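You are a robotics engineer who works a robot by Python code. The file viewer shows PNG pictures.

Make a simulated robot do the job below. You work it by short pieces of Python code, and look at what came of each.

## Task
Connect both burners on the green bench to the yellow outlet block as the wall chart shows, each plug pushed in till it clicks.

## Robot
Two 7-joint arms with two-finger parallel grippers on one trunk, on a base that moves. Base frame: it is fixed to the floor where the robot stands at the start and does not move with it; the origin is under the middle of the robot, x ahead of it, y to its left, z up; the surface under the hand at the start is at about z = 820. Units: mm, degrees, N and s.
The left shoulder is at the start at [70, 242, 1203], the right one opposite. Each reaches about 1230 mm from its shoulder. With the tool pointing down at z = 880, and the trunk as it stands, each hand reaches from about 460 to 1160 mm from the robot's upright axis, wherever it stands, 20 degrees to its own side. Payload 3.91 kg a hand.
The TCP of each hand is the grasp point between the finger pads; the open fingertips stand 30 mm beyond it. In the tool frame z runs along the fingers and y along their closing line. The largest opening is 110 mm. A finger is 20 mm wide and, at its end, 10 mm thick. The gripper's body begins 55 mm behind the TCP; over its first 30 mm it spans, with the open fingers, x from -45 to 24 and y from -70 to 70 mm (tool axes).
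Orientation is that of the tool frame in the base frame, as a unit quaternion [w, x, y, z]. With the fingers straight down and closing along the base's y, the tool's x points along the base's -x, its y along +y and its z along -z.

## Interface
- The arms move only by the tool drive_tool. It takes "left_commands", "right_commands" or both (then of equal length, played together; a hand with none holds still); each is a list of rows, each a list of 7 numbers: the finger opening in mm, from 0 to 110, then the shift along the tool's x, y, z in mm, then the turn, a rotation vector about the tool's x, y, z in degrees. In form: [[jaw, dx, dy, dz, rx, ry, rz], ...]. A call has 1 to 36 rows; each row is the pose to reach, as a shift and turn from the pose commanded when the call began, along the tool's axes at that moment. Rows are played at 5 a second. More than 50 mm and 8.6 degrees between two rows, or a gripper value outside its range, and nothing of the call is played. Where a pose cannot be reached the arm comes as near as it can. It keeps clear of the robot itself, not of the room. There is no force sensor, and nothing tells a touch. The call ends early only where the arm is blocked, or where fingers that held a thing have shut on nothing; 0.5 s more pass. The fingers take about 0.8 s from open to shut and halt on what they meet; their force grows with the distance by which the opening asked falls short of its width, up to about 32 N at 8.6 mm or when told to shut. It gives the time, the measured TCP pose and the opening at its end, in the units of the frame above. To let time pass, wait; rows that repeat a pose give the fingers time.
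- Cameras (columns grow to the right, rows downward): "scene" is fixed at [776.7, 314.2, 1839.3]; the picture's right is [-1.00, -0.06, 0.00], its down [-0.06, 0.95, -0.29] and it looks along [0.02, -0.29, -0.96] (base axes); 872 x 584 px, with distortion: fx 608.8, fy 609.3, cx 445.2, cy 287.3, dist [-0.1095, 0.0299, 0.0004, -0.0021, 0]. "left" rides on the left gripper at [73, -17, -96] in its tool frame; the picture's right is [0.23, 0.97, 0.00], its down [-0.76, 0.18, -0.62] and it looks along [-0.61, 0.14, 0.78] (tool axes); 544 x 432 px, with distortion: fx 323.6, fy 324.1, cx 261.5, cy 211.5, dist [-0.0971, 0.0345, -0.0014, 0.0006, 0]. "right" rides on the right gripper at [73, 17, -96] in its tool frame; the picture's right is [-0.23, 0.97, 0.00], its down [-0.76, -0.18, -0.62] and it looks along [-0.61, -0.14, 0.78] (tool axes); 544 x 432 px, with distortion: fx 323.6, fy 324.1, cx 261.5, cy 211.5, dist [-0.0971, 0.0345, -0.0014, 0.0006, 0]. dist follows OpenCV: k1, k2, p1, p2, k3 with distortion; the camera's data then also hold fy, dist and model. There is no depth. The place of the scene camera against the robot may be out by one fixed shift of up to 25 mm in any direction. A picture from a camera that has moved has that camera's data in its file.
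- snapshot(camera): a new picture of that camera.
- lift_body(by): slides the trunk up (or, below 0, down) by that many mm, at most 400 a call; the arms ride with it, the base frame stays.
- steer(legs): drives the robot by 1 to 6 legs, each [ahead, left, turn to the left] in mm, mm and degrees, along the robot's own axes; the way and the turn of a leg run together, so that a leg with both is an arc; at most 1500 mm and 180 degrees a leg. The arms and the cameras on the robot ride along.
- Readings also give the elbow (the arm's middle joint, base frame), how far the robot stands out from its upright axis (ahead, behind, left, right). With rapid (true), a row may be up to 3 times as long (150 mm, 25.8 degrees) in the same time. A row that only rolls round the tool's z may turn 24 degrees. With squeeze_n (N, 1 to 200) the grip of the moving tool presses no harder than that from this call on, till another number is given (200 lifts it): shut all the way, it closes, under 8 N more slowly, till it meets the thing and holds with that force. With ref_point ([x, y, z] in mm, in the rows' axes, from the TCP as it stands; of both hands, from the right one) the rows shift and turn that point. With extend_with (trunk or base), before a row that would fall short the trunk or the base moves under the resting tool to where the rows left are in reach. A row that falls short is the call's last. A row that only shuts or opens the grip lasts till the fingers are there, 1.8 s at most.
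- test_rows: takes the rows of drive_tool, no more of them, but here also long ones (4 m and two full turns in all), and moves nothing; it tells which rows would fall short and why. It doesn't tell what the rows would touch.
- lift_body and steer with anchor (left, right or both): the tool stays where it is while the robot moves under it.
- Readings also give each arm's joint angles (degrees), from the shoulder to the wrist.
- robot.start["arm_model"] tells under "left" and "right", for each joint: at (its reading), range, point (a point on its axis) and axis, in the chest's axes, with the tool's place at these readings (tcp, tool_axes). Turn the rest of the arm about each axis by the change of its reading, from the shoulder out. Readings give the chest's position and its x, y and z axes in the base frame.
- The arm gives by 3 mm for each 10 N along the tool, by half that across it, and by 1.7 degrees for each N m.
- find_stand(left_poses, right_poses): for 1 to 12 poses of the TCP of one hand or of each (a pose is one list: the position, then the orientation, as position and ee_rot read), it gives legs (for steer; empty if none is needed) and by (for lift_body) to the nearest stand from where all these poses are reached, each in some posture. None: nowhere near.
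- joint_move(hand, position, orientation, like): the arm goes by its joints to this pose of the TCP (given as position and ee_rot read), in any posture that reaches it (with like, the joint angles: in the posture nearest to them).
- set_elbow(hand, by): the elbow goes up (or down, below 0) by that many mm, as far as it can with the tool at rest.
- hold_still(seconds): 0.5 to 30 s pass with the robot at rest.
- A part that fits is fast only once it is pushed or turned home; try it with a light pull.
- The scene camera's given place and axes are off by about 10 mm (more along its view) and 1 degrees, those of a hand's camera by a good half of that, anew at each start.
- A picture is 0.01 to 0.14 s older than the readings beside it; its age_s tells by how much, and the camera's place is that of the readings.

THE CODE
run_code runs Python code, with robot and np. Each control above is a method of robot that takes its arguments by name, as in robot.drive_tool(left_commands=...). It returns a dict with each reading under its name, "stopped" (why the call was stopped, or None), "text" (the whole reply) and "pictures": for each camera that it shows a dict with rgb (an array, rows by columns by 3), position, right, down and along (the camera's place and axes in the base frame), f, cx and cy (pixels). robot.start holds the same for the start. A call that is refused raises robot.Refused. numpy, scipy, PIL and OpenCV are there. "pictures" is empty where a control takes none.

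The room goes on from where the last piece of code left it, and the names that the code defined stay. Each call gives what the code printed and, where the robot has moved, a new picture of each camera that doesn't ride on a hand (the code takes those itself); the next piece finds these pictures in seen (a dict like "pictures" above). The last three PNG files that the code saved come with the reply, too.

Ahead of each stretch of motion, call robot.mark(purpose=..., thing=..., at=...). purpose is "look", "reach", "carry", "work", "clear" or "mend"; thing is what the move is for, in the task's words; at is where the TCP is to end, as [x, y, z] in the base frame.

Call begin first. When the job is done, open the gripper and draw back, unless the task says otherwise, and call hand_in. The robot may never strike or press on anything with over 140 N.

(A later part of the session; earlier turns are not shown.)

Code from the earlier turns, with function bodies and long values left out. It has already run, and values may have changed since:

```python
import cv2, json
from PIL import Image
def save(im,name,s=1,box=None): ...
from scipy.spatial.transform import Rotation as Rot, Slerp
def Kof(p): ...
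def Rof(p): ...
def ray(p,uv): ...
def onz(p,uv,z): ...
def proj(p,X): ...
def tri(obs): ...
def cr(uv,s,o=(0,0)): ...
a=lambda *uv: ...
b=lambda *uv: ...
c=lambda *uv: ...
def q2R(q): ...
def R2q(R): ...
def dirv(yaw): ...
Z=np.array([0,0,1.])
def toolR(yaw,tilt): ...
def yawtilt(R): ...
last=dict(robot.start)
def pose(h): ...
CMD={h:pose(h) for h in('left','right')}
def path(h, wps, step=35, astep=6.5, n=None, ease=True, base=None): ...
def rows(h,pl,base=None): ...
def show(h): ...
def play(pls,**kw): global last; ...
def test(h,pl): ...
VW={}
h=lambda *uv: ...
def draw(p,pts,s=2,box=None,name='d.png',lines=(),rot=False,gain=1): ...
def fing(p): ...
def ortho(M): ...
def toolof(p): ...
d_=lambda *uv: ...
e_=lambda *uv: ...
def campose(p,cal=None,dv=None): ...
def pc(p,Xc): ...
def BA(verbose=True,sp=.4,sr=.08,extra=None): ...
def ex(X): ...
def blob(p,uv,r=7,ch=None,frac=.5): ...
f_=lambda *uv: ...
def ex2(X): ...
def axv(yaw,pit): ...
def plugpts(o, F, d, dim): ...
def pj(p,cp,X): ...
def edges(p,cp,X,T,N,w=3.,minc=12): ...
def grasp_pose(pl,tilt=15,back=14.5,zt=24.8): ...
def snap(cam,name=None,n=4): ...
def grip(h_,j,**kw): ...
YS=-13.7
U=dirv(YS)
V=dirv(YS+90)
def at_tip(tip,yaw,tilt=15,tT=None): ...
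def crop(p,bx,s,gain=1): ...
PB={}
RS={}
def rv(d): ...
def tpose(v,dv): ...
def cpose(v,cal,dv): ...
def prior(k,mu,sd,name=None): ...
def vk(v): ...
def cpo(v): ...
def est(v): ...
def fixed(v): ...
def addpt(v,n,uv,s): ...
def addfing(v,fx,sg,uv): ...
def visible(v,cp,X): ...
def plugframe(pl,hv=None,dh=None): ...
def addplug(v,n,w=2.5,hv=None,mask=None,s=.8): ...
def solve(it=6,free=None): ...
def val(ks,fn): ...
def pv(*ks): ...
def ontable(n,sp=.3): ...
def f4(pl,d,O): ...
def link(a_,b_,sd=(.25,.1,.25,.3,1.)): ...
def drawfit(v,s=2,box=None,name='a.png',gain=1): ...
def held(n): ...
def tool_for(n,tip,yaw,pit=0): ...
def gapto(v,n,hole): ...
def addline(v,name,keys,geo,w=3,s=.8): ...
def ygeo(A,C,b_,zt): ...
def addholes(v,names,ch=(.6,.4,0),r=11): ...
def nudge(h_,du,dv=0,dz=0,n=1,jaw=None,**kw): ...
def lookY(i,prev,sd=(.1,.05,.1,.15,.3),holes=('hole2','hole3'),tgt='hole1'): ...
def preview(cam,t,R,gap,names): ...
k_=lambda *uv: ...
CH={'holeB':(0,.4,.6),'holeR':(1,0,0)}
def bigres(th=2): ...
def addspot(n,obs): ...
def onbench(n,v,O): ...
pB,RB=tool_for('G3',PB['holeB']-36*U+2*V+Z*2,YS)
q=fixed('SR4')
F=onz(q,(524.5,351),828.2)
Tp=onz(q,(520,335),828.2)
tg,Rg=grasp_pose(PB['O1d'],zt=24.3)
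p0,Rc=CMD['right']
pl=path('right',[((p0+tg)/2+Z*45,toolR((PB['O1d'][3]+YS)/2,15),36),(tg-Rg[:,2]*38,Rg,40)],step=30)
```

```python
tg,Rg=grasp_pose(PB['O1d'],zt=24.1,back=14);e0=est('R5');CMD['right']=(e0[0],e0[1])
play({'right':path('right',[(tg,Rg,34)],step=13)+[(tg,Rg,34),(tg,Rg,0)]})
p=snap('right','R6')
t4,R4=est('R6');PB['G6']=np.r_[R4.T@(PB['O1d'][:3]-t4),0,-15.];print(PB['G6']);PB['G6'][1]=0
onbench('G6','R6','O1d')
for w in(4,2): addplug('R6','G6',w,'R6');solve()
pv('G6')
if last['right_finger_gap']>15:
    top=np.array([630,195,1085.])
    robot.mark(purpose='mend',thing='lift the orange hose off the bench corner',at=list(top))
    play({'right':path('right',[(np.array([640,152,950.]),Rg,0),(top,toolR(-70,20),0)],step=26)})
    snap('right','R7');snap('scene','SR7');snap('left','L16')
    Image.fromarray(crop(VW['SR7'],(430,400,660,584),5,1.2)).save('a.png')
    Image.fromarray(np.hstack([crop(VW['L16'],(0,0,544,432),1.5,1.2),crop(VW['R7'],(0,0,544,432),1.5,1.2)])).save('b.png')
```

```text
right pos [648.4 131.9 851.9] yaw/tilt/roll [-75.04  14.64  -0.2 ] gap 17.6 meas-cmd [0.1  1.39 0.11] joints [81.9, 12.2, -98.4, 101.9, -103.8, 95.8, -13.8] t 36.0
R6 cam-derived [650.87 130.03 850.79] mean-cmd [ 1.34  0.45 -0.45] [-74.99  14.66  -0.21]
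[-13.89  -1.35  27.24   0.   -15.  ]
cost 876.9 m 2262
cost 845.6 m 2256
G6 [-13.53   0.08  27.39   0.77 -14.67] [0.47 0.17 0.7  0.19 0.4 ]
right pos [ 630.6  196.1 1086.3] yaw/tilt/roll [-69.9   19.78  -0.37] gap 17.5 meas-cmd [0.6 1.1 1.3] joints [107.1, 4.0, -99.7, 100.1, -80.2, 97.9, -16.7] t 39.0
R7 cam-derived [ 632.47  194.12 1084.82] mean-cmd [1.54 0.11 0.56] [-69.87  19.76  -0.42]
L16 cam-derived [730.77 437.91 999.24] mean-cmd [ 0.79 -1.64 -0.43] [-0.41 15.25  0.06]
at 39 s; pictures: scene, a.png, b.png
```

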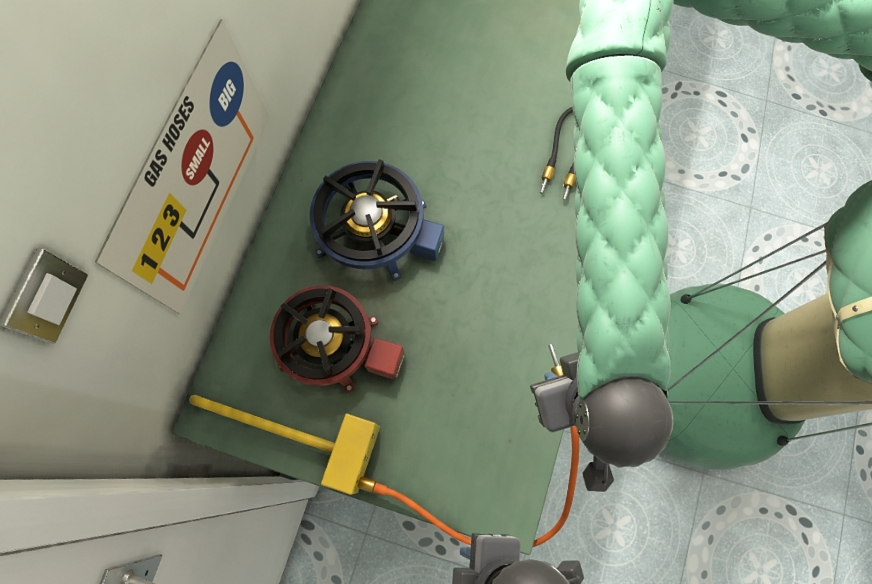

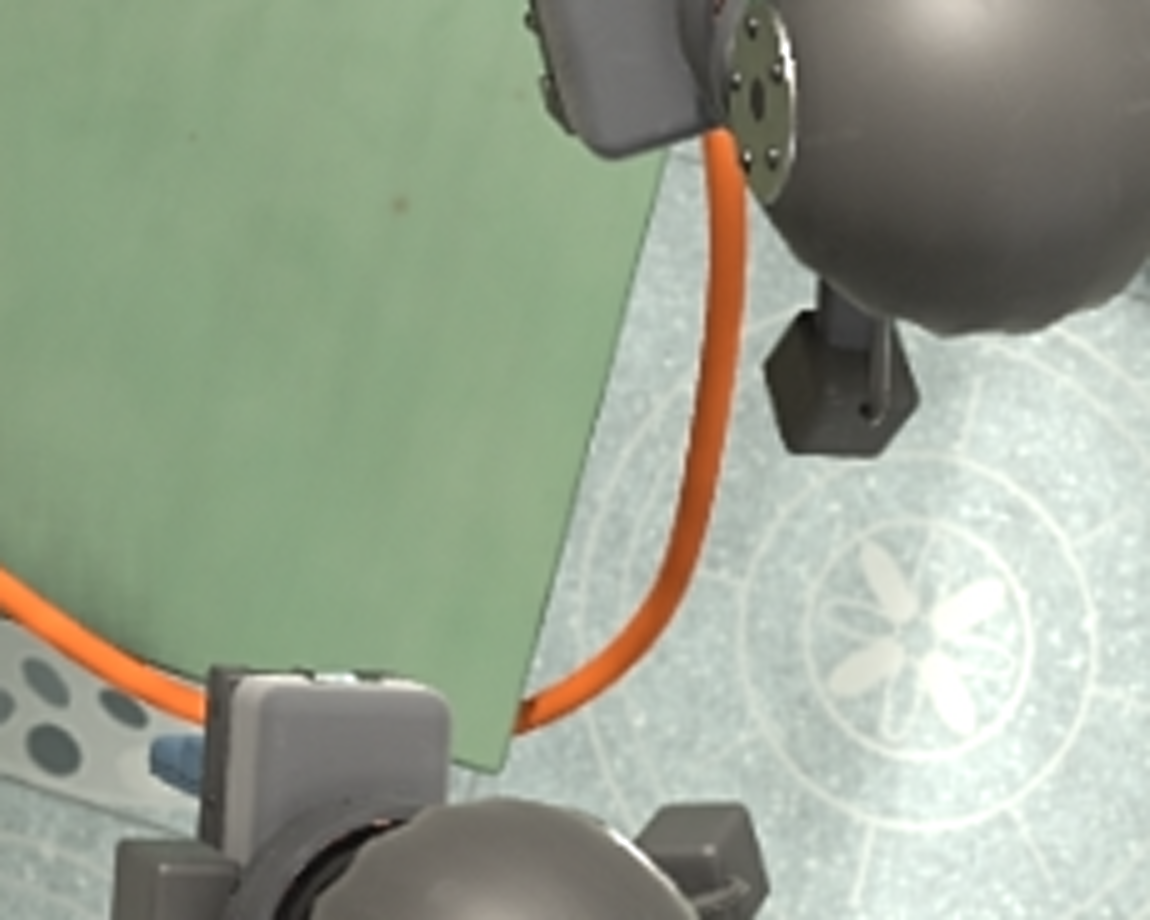

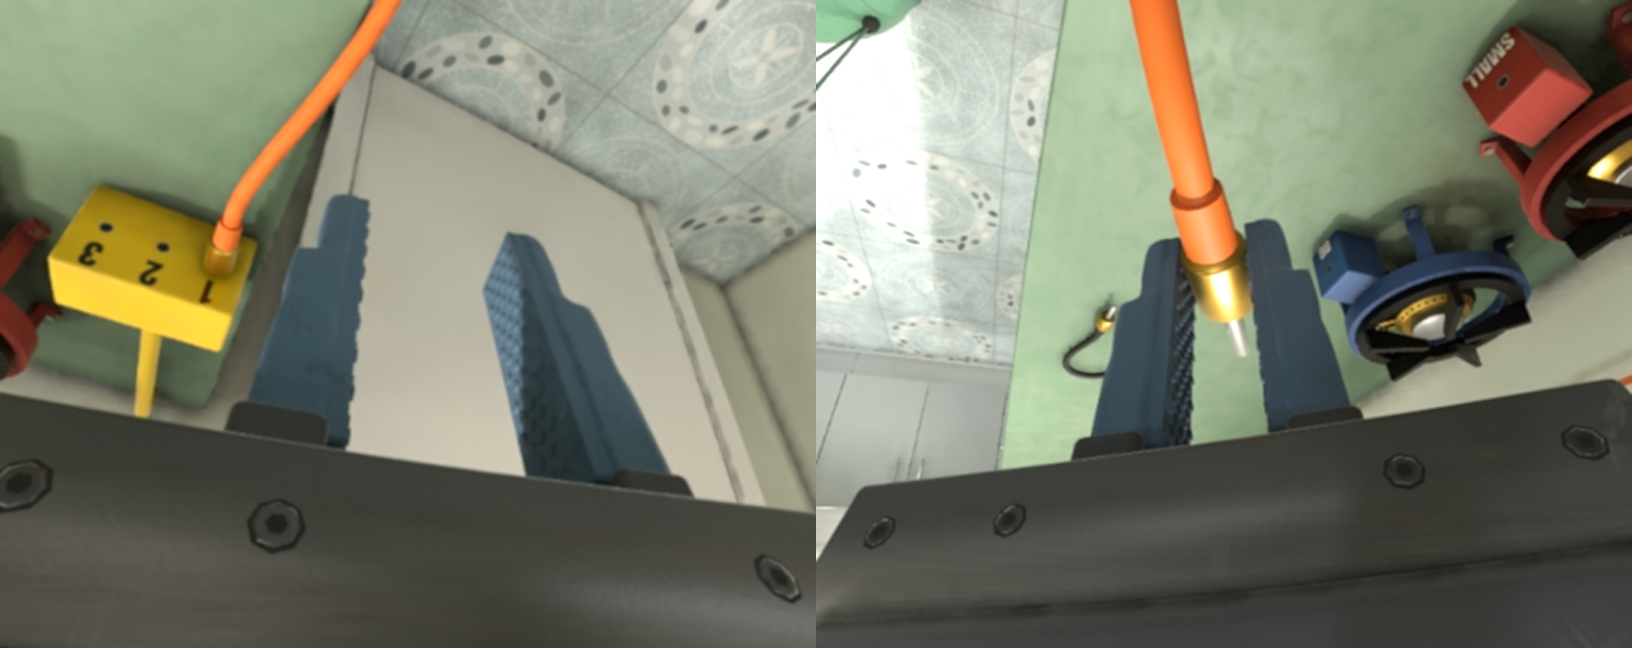

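```python
from scipy.interpolate import splprep,splev
def resample(Pn,N):
    tck,_=splprep(Pn.T,s=len(Pn)*.5);Q=np.array(splev(np.linspace(0,1,600),tck)).T;s=np.r_[0,np.cumsum(np.linalg.norm(np.diff(Q,axis=0),axis=1))]
    return np.array([np.interp(np.linspace(0,s[-1],N+1),s,Q[:,k]) for k in range(3)]).T,s[-1]
q=fixed('S0')
bootend=lambda pl: pl[:3]-44*axv(pl[3],pl[4])
pix=[(975,822),(1005,797),(1045,772),(1085,742),(1120,706),(1140,665),(1140,625),(1122,592),(1092,573),(1060,568),(1027,580),(997,606),(973,645),(956,690),(943,740),(932,785)]
Pn=np.array([bootend(PB['O2'])]+[onz(q,h(*u),825) for u in pix]+[bootend(PB['O1'])]);Pn[:,2]=828
class Rod:
    def __init__(s,Pn,yawA,yawB,N=26,Lg=250,tw=1.,mend=0):
        Q,s.L=resample(Pn,N);d=np.diff(Q,axis=0);s.l=np.linalg.norm(d,axis=1).mean();a=np.unwrap(np.r_[np.radians(yawA+180),np.arctan2(d[:,1],d[:,0]),np.radians(yawB)])
        s.R0=Rot.from_rotvec(np.diff(a)[:,None]*Z).as_matrix();s.N=N;s.w=np.zeros((N+1,3));s.Lg=Lg;s.tw=tw;s.ls=np.r_[[s.l]*N,44.];s.m=np.r_[0,[s.l]*N,0.];s.m[-2:]+=[mend*.3,mend*.7];s.th=28
    def fk(s,F,R):
        p=[F-44*R[:,0]];Rc=R@np.diag([-1,-1,1.]);Rs=[];E=Rot.from_rotvec(s.w).as_matrix()
        for i in range(s.N+1):
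            Rc=Rc@s.R0[i]@E[i];Rs.append(Rc);p.append(p[-1]+s.ls[i]*Rc[:,0])
        return np.array(p),np.array(Rs)
    def solve(s,A,B=None,contact=True,it=60):
        n=s.N+1;K=np.tile([s.tw,1,1],n)/s.l
        for _ in range(it):
            p,Rs=s.fk(*A);J=np.zeros((n+1,3,n,3))
            for i in range(n): J[i+1:,:,i,:]=np.cross(Rs[i].T[None],(p[i+1:]-p[i])[:,None,:]).transpose(0,2,1)
            J=J.reshape(n+1,3,-1);H=np.diag(K);g=K*s.w.ravel()+(s.m/s.Lg**3)@J[:,2]
            Jf=J.reshape(-1,3*n);H=H+1e-8*Jf.T@Jf
            if B is not None:
                kp=1e-3;H+=kp*J[-1].T@J[-1];g+=kp*J[-1].T@(p[-1]-B[0]);Jr=np.hstack(list(Rs));e=Rot.from_matrix(Rs[-1]@B[1].T).as_rotvec();H+=Jr.T@Jr;g+=Jr.T@e
            if contact:
                for f in(0,.25,.5,.75):
                    pm=p[1:]*(1-f)+p[:-1]*f;d,nn=slab(pm,s.th)
                    for j in np.where(d<5.5)[0]:
                        a=nn[j]@(J[j+1]*(1-f)+J[j]*f);H+=2e-5*np.outer(a,a);g+=2e-5*a*(d[j]-5.5)
            dw=-np.linalg.solve(H,g);mx=np.abs(Jf@dw).max();s.w+=(dw*min(1,(3 if contact else 40)/mx)).reshape(-1,3)
            if mx<.1: break
        s.p=s.fk(*A)[0];return s.p
def slab(P,th):
    c0=PB['corner'];a=np.c_[-(P-c0)@U,(P-c0)@V,np.abs(P[:,2]-819+th/2)-th/2];sg=np.sign(P[:,2]-819+th/2)
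    o=np.maximum(a,0);d=np.linalg.norm(o,axis=1);ins=d==0;o[ins]=np.eye(3)[a[ins].argmax(1)];d[ins]=a[ins].max(1);o/=np.linalg.norm(o,axis=1)[:,None]
    return d,-o[:,:1]*U+o[:,1:2]*V+(o[:,2]*sg)[:,None]*Z
def plR(yaw,pit=0,roll=0): return Rot.from_euler('ZYX',[yaw,-pit,roll],degrees=True).as_matrix()
A1=(PB['hole1'].copy(),plR(YS))
lines={}
for Lg in(130,170,220):
    rod=Rod(Pn,PB['O2'][3],PB['O1'][3],Lg=Lg);B=(PB['O1c'][:3],plR(PB['O1c'][3]))
    rod.Lg=1e4;rod.solve(A1,B,False);rod.Lg=Lg;p=rod.solve(A1,B,it=200);lines[Lg]=p
    i=np.argmin(np.linalg.norm((p-PB['corner'])[:,:2],axis=1));print(Lg,rod.L,p[i],p[:,2].min())
draw(VW['S14'],[],3,(330,380,640,584),'a.png',[proj(fixed('S14'),p) for p in lines.values()])
draw(VW['L14'],[],2,None,'b.png',[proj(fixed('L14'),p[:8]) for p in lines.values()])
```

```text
130 629.2045406204401 [636.33 443.76 736.65] 736.2795081716101
170 629.2045406204401 [625.49 461.2  771.91] 771.9050385055289
220 629.2045406204401 [621.13 470.53 802.06] 802.0575592049862
at 39 s; pictures: a.png, b.png
```

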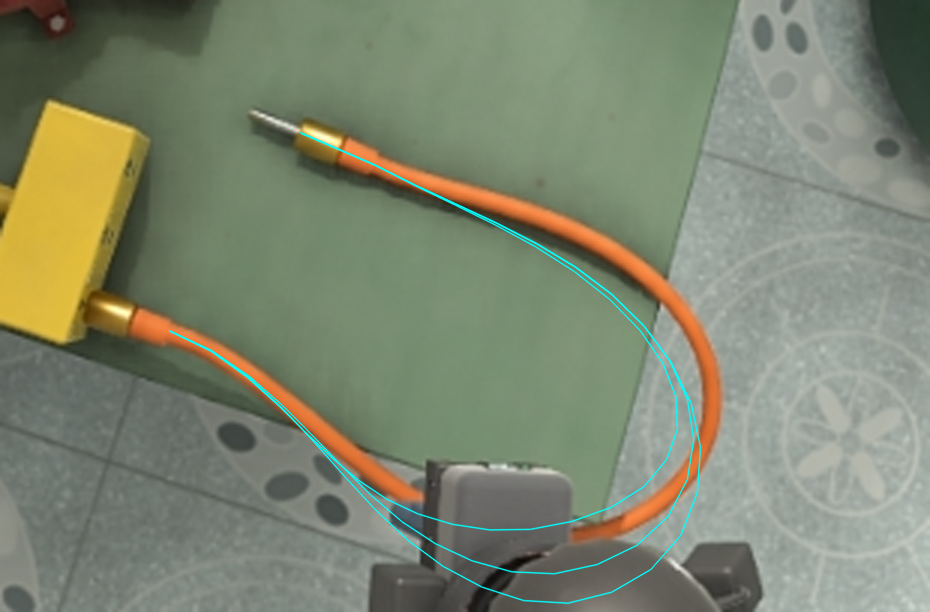

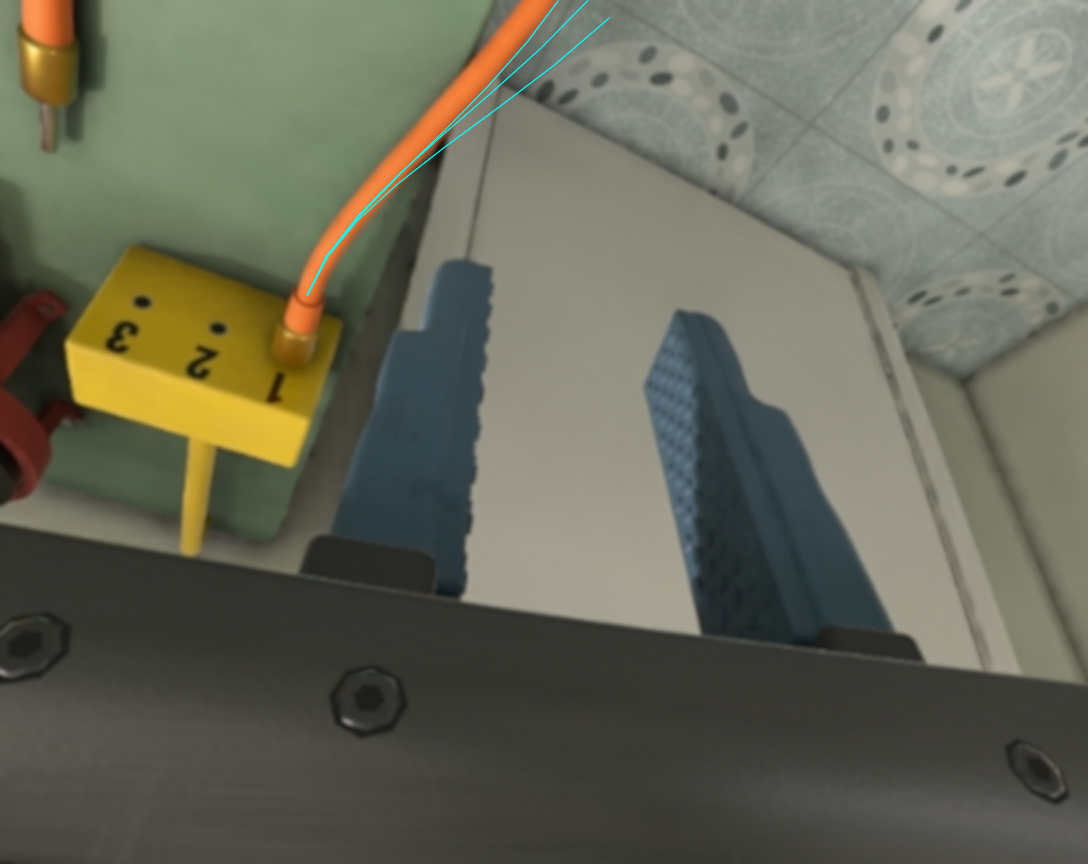

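```python
import copy
def follow(rod,ws,n=6,verbose=True):
    for w0,w1 in zip(ws[:-1],ws[1:]):
        for f in np.arange(1,n+1)/n:
            w=np.array(w0)*(1-f)+np.array(w1)*f;p=rod.solve(A1,(w[:3],plR(w[3],w[4])),it=40)
            if verbose and round(f*n)%3==0:
                Q,_=resample(p,200);a=Q-PB['corner'];i=np.argmin(np.abs(a[:130]@U));print(w,'at corner: left %.0f z %.0f | minz %.0f clear %.0f'%(a[i]@V,Q[i,2],Q[:,2].min(),slab(Q,rod.th)[0].min()-5.5))
    return p
F7,a7=plugframe(PB['G6'],'R7',np.zeros(6));now=[*F7,-70,5];print(now)
rods={}
for Lg in(125,150):
    rod=Rod(Pn,PB['O2'][3],PB['O1'][3],Lg=1e4);rod.solve(A1,B,False);rod.Lg=Lg;rod.solve(A1,B,it=200)
    p1=follow(rod,[[*PB['O1c'][:4],0],[650,200,828,-60,0],[*PB['O1d'][:4],0]])
    p2=follow(rod,[[*PB['O1d'][:4],0],now]);rods[Lg]=(rod,p1,p2)
draw(VW['SR4'],[],3,(330,320,640,584),'a.png',[proj(fixed('S14'),r[1]) for r in rods.values()])
draw(VW['SR7'],[],3,(330,320,640,584),'b.png',[proj(fixed('S14'),r[2]) for r in rods.values()])
for Lg in rods:
    print('plan',Lg);r_=copy.deepcopy(rods[Lg][0])
    follow(r_,[now,[590,320,1030,-60,10],[590,440,1080,-50,20],[610,440,1230,-50,30],[670,250,1230,-45,25],[700,60,1050,-35,12],[735,-40,870,-14,0],[807,-66,855,-14,0]])
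```

```text
[np.float64(639.0378037478805), np.float64(174.43571832321174), np.float64(1064.3531169105356), -70, 5]
[726.57 220.17 828.19 -39.57   0.  ] at corner: left 12 z 702 | minz 699 clear -5
[650. 200. 828. -60.   0.] at corner: left -17 z 670 | minz 663 clear -7
[651.73 155.5  828.23 -67.54   0.  ] at corner: left -37 z 683 | minz 680 clear -8
[653.46 111.01 828.46 -75.08   0.  ] at corner: left -48 z 706 | minz 704 clear -7
[646.25 142.72 946.41 -72.54   2.5 ] at corner: left -84 z 729 | minz 714 clear -5
[ 639.04  174.44 1064.35  -70.      5.  ] at corner: left -51 z 785 | minz 777 clear -2
[726.57 220.17 828.19 -39.57   0.  ] at corner: left 39 z 725 | minz 725 clear -4
[650. 200. 828. -60.   0.] at corner: left 29 z 694 | minz 694 clear -5
[651.73 155.5  828.23 -67.54   0.  ] at corner: left 9 z 712 | minz 711 clear -6
[653.46 111.01 828.46 -75.08   0.  ] at corner: left -2 z 737 | minz 737 clear -4
[646.25 142.72 946.41 -72.54   2.5 ] at corner: left -38 z 734 | minz 733 clear -2
[ 639.04  174.44 1064.35  -70.      5.  ] at corner: left -36 z 787 | minz 782 clear -2
plan 125
[ 614.52  247.22 1047.18  -65.      7.5 ] at corner: left -16 z 760 | minz 757 clear -1
[ 590.  320. 1030.  -60.   10.] at corner: left 17 z 744 | minz 743 clear -1
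[ 590.  380. 1055.  -55.   15.] at corner: left 38 z 756 | minz 754 clear 2
[ 590.  440. 1080.  -50.   20.] at corner: left 59 z 772 | minz 771 clear 8
[ 600.  440. 1155.  -50.   25.] at corner: left 58 z 822 | minz 816 clear 18
[ 610.  440. 1230.  -50.   30.] at corner: left 56 z 878 | minz 854 clear 29
[ 640.   345.  1230.   -47.5   27.5] at corner: left 8 z 874 | minz 852 clear 28
[ 670.  250. 1230.  -45.   25.] at corner: left -56 z 881 | minz 852 clear 28
[ 685.   155.  1140.   -40.    18.5] at corner: left -129 z 840 | minz 823 clear -1
[ 700.   60. 1050.  -35.   12.] at corner: left -218 z 854 | minz 823 clear -2
[717.5  10.  960.  -24.5   6. ] at corner: left -142 z 822 | minz 821 clear -2
[735. -40. 870. -14.   0.] at corner: left -219 z 824 | minz 824 clear -1
[771.  -53.  862.5 -14.    0. ] at corner: left -224 z 824 | minz 824 clear -1
[807. -66. 855. -14.   0.] at corner: left -220 z 824 | minz 824 clear -0
plan 150
[ 614.52  247.22 1047.18  -65.      7.5 ] at corner: left 12 z 777 | minz 777 clear 4
[ 590.  320. 1030.  -60.   10.] at corner: left 43 z 762 | minz 762 clear 7
[ 590.  380. 1055.  -55.   15.] at corner: left 61 z 772 | minz 772 clear 12
[ 590.  440. 1080.  -50.   20.] at corner: left 77 z 785 | minz 785 clear 16
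[ 600.  440. 1155.  -50.   25.] at corner: left 72 z 834 | minz 830 clear 26
[ 610.  440. 1230.  -50.   30.] at corner: left 66 z 888 | minz 854 clear 29
[ 640.   345.  1230.   -47.5   27.5] at corner: left 25 z 887 | minz 854 clear 29
[ 670.  250. 1230.  -45.   25.] at corner: left -29 z 896 | minz 854 clear 29
[ 685.   155.  1140.   -40.    18.5] at corner: left -94 z 842 | minz 834 clear 10
[ 700.   60. 1050.  -35.   12.] at corner: left -132 z 826 | minz 824 clear -1
[717.5  10.  960.  -24.5   6. ] at corner: left -246 z 842 | minz 823 clear -1
[735. -40. 870. -14.   0.] at corner: left -222 z 824 | minz 824 clear -1
[771.  -53.  862.5 -14.    0. ] at corner: left -224 z 824 | minz 824 clear -1
[807. -66. 855. -14.   0.] at corner: left -223 z 824 | minz 824 clear -1
at 39 s; pictures: a.png, b.png
```

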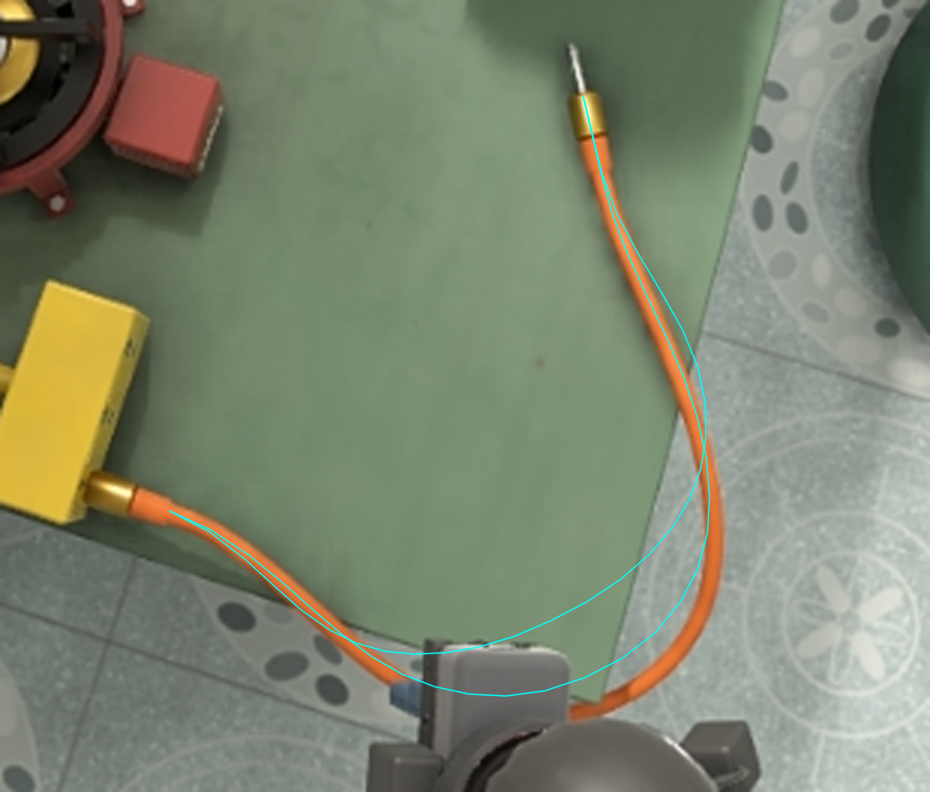

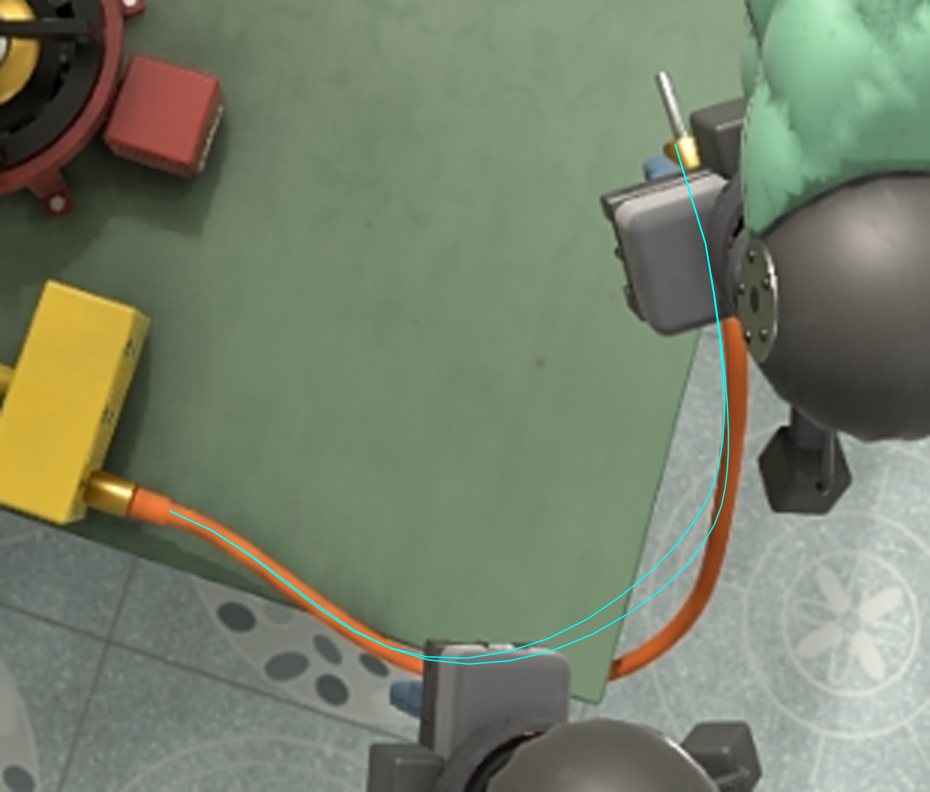

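```python
print('room corner',onz(fixed('L14'),h(965,378),0),'cabinet foot',onz(fixed('L1'),h(1010,290),0),onz(fixed('L1'),h(978,452),0),onz(fixed('L1'),h(590,520),0))
rod=Rod(Pn,PB['O2'][3],PB['O1'][3],Lg=1e4);rod.solve(A1,B,False);rod.Lg=165;rod.solve(A1,B,it=200)
p1=follow(rod,[[*PB['O1c'][:4],0],[650,200,828,-60,0],[*PB['O1d'][:4],0]],verbose=False);p2=follow(rod,[[*PB['O1d'][:4],0],now]);rods[165]=(rod,p1,p2)
plan=[now,[600,270,1030,-68,8],[595,345,1080,-65,15],[605,340,1200,-62,25],[655,170,1200,-55,22],[690,30,1040,-40,12],[735,-40,870,-14,0]]
for Lg in (150,165):
    print('plan',Lg);r_=copy.deepcopy(rods[Lg][0]);follow(r_,plan)
def tool_F(n,w): return tool_for(n,np.array(w[:3])+PB['dim'][1]*axv(w[3],w[4]),w[3],w[4])
plR1=path('right',[(*tool_F('G6',w),0) for w in plan[1:4]],step=28)
print([tool_F('G6',w)[0] for w in plan[1:4]],len(plR1))
plL=path('left',[(np.array([730,690,1000.]),toolR(10,15),36)]);test('left',plL);test('right',plR1)
```

```text
room corner [1556.2  1650.19    0.  ] cabinet foot [ 376.77 1375.89    0.  ] [ 518.3  1923.54    0.  ] [1558.43 1648.05    0.  ]
[646.25 142.72 946.41 -72.54   2.5 ] at corner: left -13 z 748 | minz 747 clear -1
[ 639.04  174.44 1064.35  -70.      5.  ] at corner: left -29 z 789 | minz 784 clear -3
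plan 150
[ 619.52  222.22 1047.18  -69.      6.5 ] at corner: left 0 z 779 | minz 779 clear 2
[ 600.  270. 1030.  -68.    8.] at corner: left 27 z 764 | minz 764 clear 5
[ 597.5  307.5 1055.   -66.5   11.5] at corner: left 42 z 776 | minz 776 clear 9
[ 595.  345. 1080.  -65.   15.] at corner: left 55 z 789 | minz 788 clear 14
[ 600.   342.5 1140.   -63.5   20. ] at corner: left 46 z 826 | minz 824 clear 21
[ 605.  340. 1200.  -62.   25.] at corner: left 36 z 867 | minz 854 clear 29
[ 630.   255.  1200.   -58.5   23.5] at corner: left -10 z 871 | minz 854 clear 29
[ 655.  170. 1200.  -55.   22.] at corner: left -68 z 882 | minz 854 clear 30
[ 672.5  100.  1120.   -47.5   17. ] at corner: left -216 z 936 | minz 828 clear 3
[ 690.   30. 1040.  -40.   12.] at corner: left -231 z 865 | minz 824 clear -1
[712.5  -5.  955.  -27.    6. ] at corner: left -152 z 823 | minz 823 clear -1
[735. -40. 870. -14.   0.] at corner: left -222 z 824 | minz 824 clear -1
plan 165
[ 619.52  222.22 1047.18  -69.      6.5 ] at corner: left 19 z 795 | minz 795 clear 10
[ 600.  270. 1030.  -68.    8.] at corner: left 44 z 779 | minz 779 clear 11
[ 597.5  307.5 1055.   -66.5   11.5] at corner: left 57 z 788 | minz 788 clear 15
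[ 595.  345. 1080.  -65.   15.] at corner: left 68 z 799 | minz 799 clear 19
[ 600.   342.5 1140.   -63.5   20. ] at corner: left 57 z 836 | minz 833 clear 26
[ 605.  340. 1200.  -62.   25.] at corner: left 45 z 875 | minz 854 clear 29
[ 630.   255.  1200.   -58.5   23.5] at corner: left 2 z 880 | minz 854 clear 29
[ 655.  170. 1200.  -55.   22.] at corner: left -52 z 893 | minz 854 clear 29
[ 672.5  100.  1120.   -47.5   17. ] at corner: left -102 z 849 | minz 842 clear 18
[ 690.   30. 1040.  -40.   12.] at corner: left -234 z 873 | minz 824 clear -1
[712.5  -5.  955.  -27.    6. ] at corner: left -248 z 844 | minz 824 clear -1
[735. -40. 870. -14.   0.] at corner: left -222 z 825 | minz 824 clear -1
[array([ 591.53,  291.43, 1050.06]), array([ 584.46,  368.02, 1097.1 ]), array([ 592.06,  364.72, 1212.45])] 15
every row is in reach
right hand would fall short: row 9, 10, 11, 12, 13, 14, 15 (row 9: the arm would meet the other arm; short by 24.0 mm and 2.0 degrees; another posture of the arm reaches the last pose; with extend_with the robot looks for a place from which the rows are in reach)
at 39 s; pictures: scene
```

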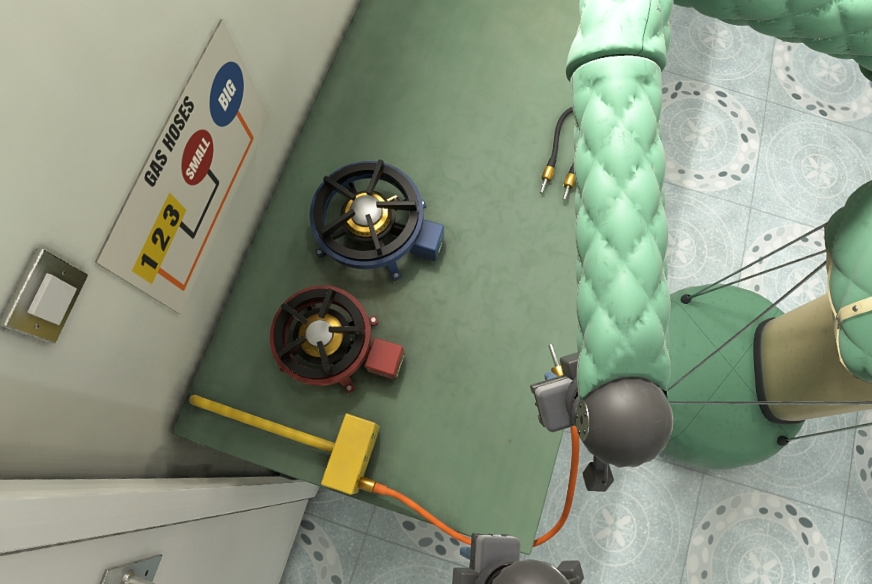

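```python
robot.mark(purpose='mend',thing='make room to unhook the orange hose',at=[730,680,1000])
play({'left':path('left',[(np.array([730,680,1000.]),toolR(10,15),36)])})
r=robot.test_rows(right_commands=rows('right',plR1));print(r['text'])
if 'every row' in r['text']:
    robot.mark(purpose='mend',thing='swing the orange hose round the bench corner',at=list(map(float,plR1[-1][0])))
    play({'right':plR1[:10]})
    snap('scene','SR8');snap('left','L17')
    Image.fromarray(crop(VW['SR8'],(330,380,660,584),4,1.2)).save('a.png');save(VW['L17']['rgb'],'l.png',1.5)
```

```text
left pos [ 732.5  679.4 1003.5] yaw/tilt/roll [ 9.63 15.12  0.23] gap 35.6 meas-cmd [ 2.5 -0.6  3.5] joints [71.4, 81.2, -69.7, 98.5, 80.0, -78.5, 26.8] t 41.3
every row is in reach
right pos [ 584.8  366.5 1113.1] yaw/tilt/roll [-65.14  31.33   0.33] gap 17.5 meas-cmd [ 0.13 -1.5   0.08] joints [113.6, -17.9, -102.0, 82.0, -75.9, 104.1, -20.5] t 43.8
L17 cam-derived [ 734.66  678.85 1000.67] mean-cmd [ 3.63 -0.98  2.19] [ 9.56 15.11  0.36]
at 44 s; pictures: scene, a.png, l.png
```

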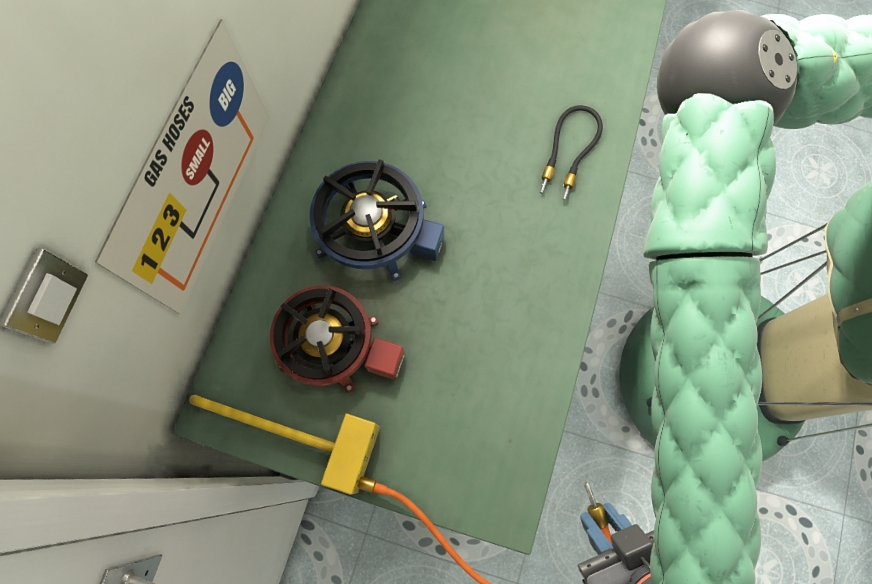

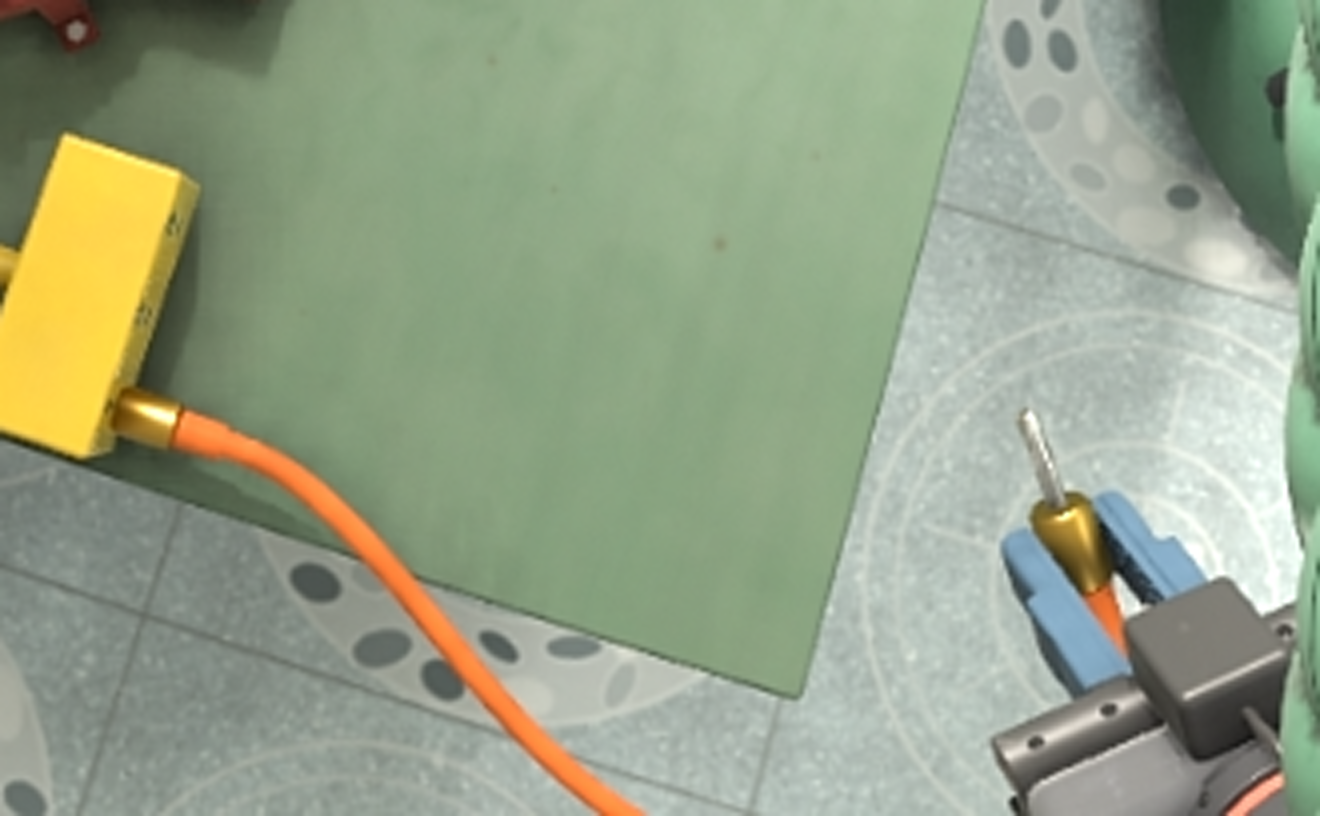

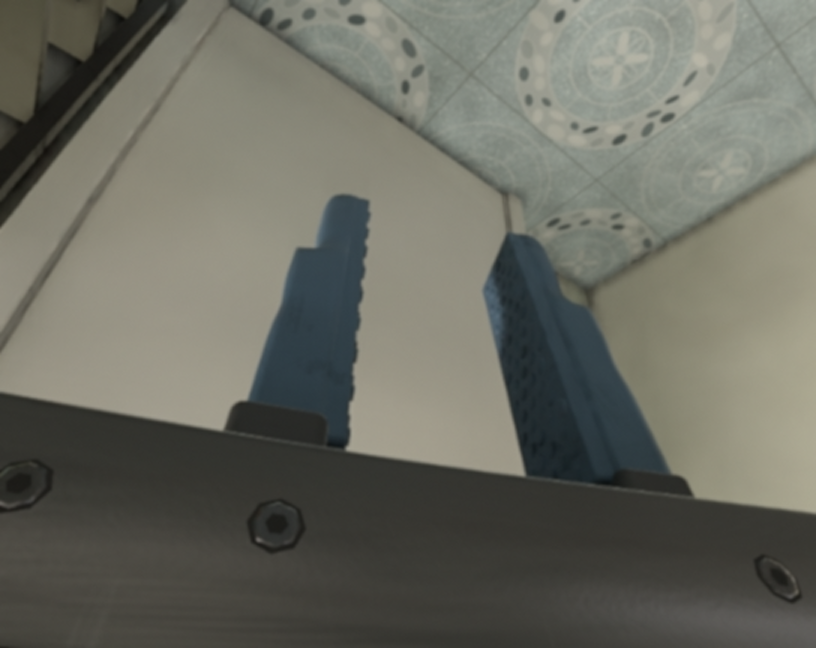

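```python
robot.mark(purpose='carry',thing='orange hose plug to the BIG burner',at=list(map(float,tool_for('G6',PB['holeB']-4*U,YS)[0])))
pl=path('right',[(*tool_F('G6',w),0) for w in ([605,330,1195,-62,25],[660,150,1190,-53,21])],step=30)
r=robot.test_rows(right_commands=rows('right',pl));print(r['text'])
if 'every row' in r['text']:
    play({'right':pl});snap('scene','SR9');snap('right','R9');save(VW['R9']['rgb'],'r.png',2)
```

```text
every row is in reach
right pos [ 648.6  170.6 1206.1] yaw/tilt/roll [-53.78  35.25  -0.01] gap 17.5 meas-cmd [ 4.69 -1.05  1.74] joints [126.1, 1.8, -107.7, 100.5, -77.4, 98.4, -37.0] t 46.9
R9 cam-derived [ 648.92  168.76 1205.4 ] mean-cmd [ 4.85 -1.97  1.39] [-53.78  35.24  -0.03]
at 47 s; pictures: scene, r.png
```

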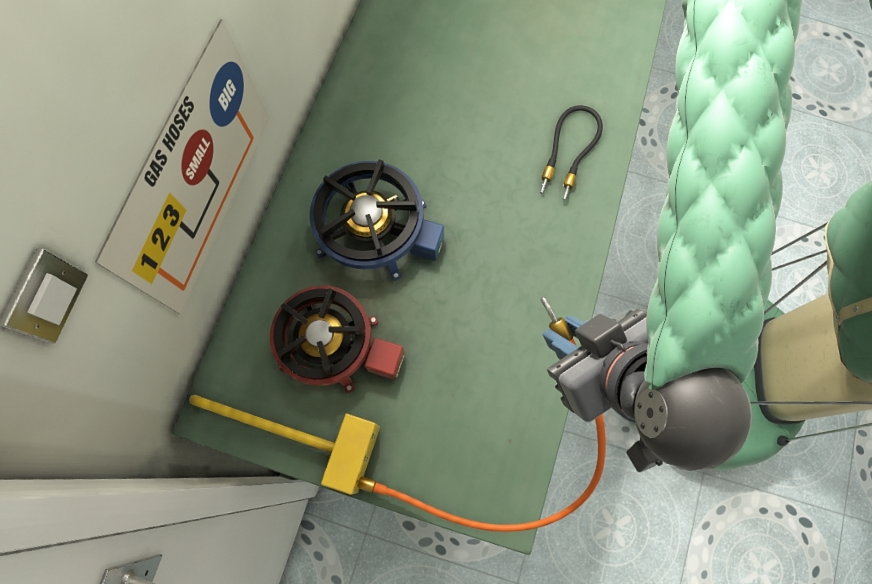

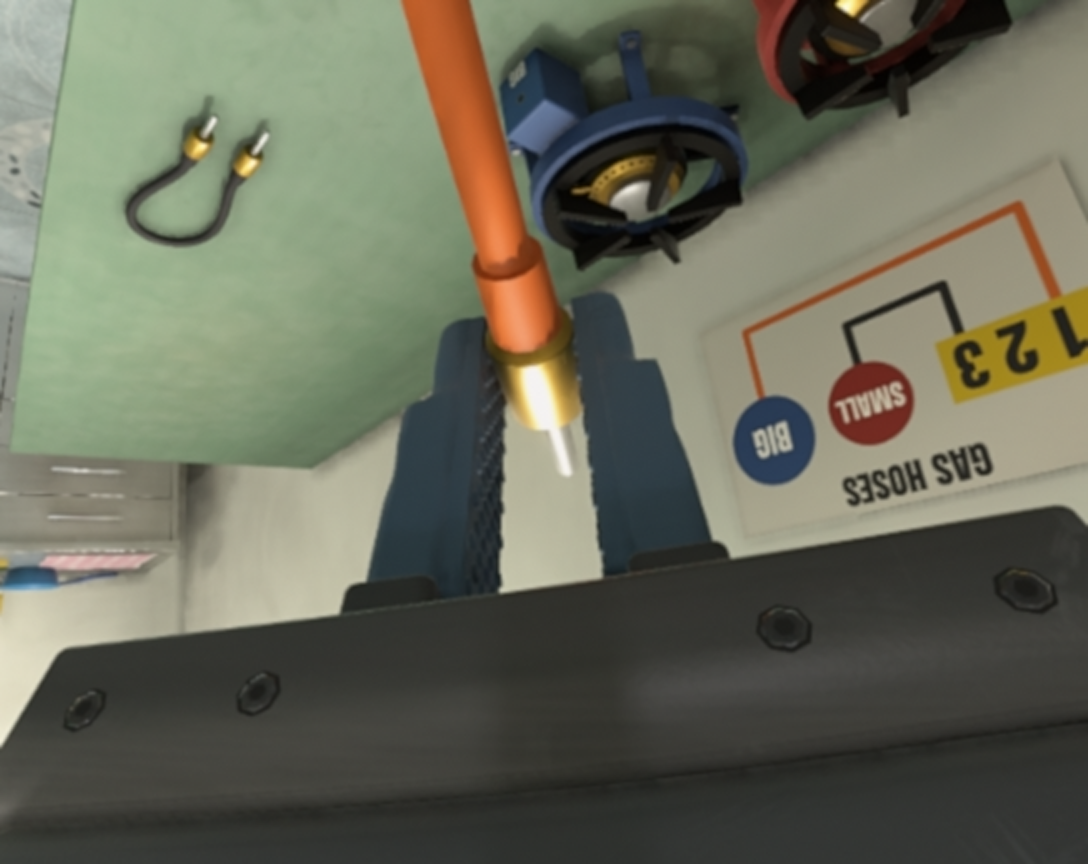

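```python
PB['G7']=PB['G6'].copy();link('G6','G7');addplug('R7','G7',3,'R7')
for v,n,r_ in(('R7','holeR',6),('R7','holeB',4),('R9','holeB',4)):
    uv=proj(fixed(v),PB[n]);u,sz=blob(VW[v],uv,r_,ch=CH[n]);print(v,n,uv,u,sz);addpt(v,n,u,.3)
solve();pv('holeB','holeR','G7','cright')
pB,RB=tool_for('G7',PB['holeB']-30*U+Z*4,YS)
pl=path('right',[(*tool_F('G7',w),0) for w in ([695,25,1075,-40,12],[728,-42,905,-20,3])]+[(pB,RB,0)],step=28)
r=robot.test_rows(right_commands=rows('right',pl));print(r['text'])
if 'every row' in r['text']:
    play({'right':pl});snap('scene','SR10');snap('right','R10');q=fixed('R10')
    draw(q,proj(q,[PB[k] for k in PB if k[0] in 'BR' or k[:4] in('hole','redf','Ybot','Ytop')]),2.5,name='r.png',gain=1.3)
```

```text
R7 holeR [457.31  53.37] [457.57  54.04] [3.73 6.96]
R7 holeB [341.06 178.66] [341.6  178.69] [2.37 3.1 ]
R9 holeB [258.4   49.54] [259.87  48.74] [2.25 3.43]
cost 874.3 m 2324
holeB [807.69 -65.87 855.02] [0.62 0.55 1.07]
holeR [859.63 148.06 855.52] [0.62 0.41 0.86]
G7 [-13.83   0.3   27.62   1.25 -14.21] [0.46 0.17 0.69 0.19 0.39]
cright [ 2.87 -4.1  -0.52 -0.45  0.19 -0.52] [0.41 0.3  0.54 0.08 0.12 0.09]
every row is in reach
right pos [732.5 -46.6 880.6] yaw/tilt/roll [-14.8   14.11   0.21] gap 17.5 meas-cmd [ 2.76  0.14 -1.81] joints [103.8, 27.7, -121.8, 110.6, -103.1, 63.6, -78.9] t 51.7
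R10 cam-derived [733.56 -48.02 880.83] mean-cmd [ 3.29 -0.58 -1.69] [-14.83  14.11   0.22]
at 52 s; pictures: scene, r.png
```

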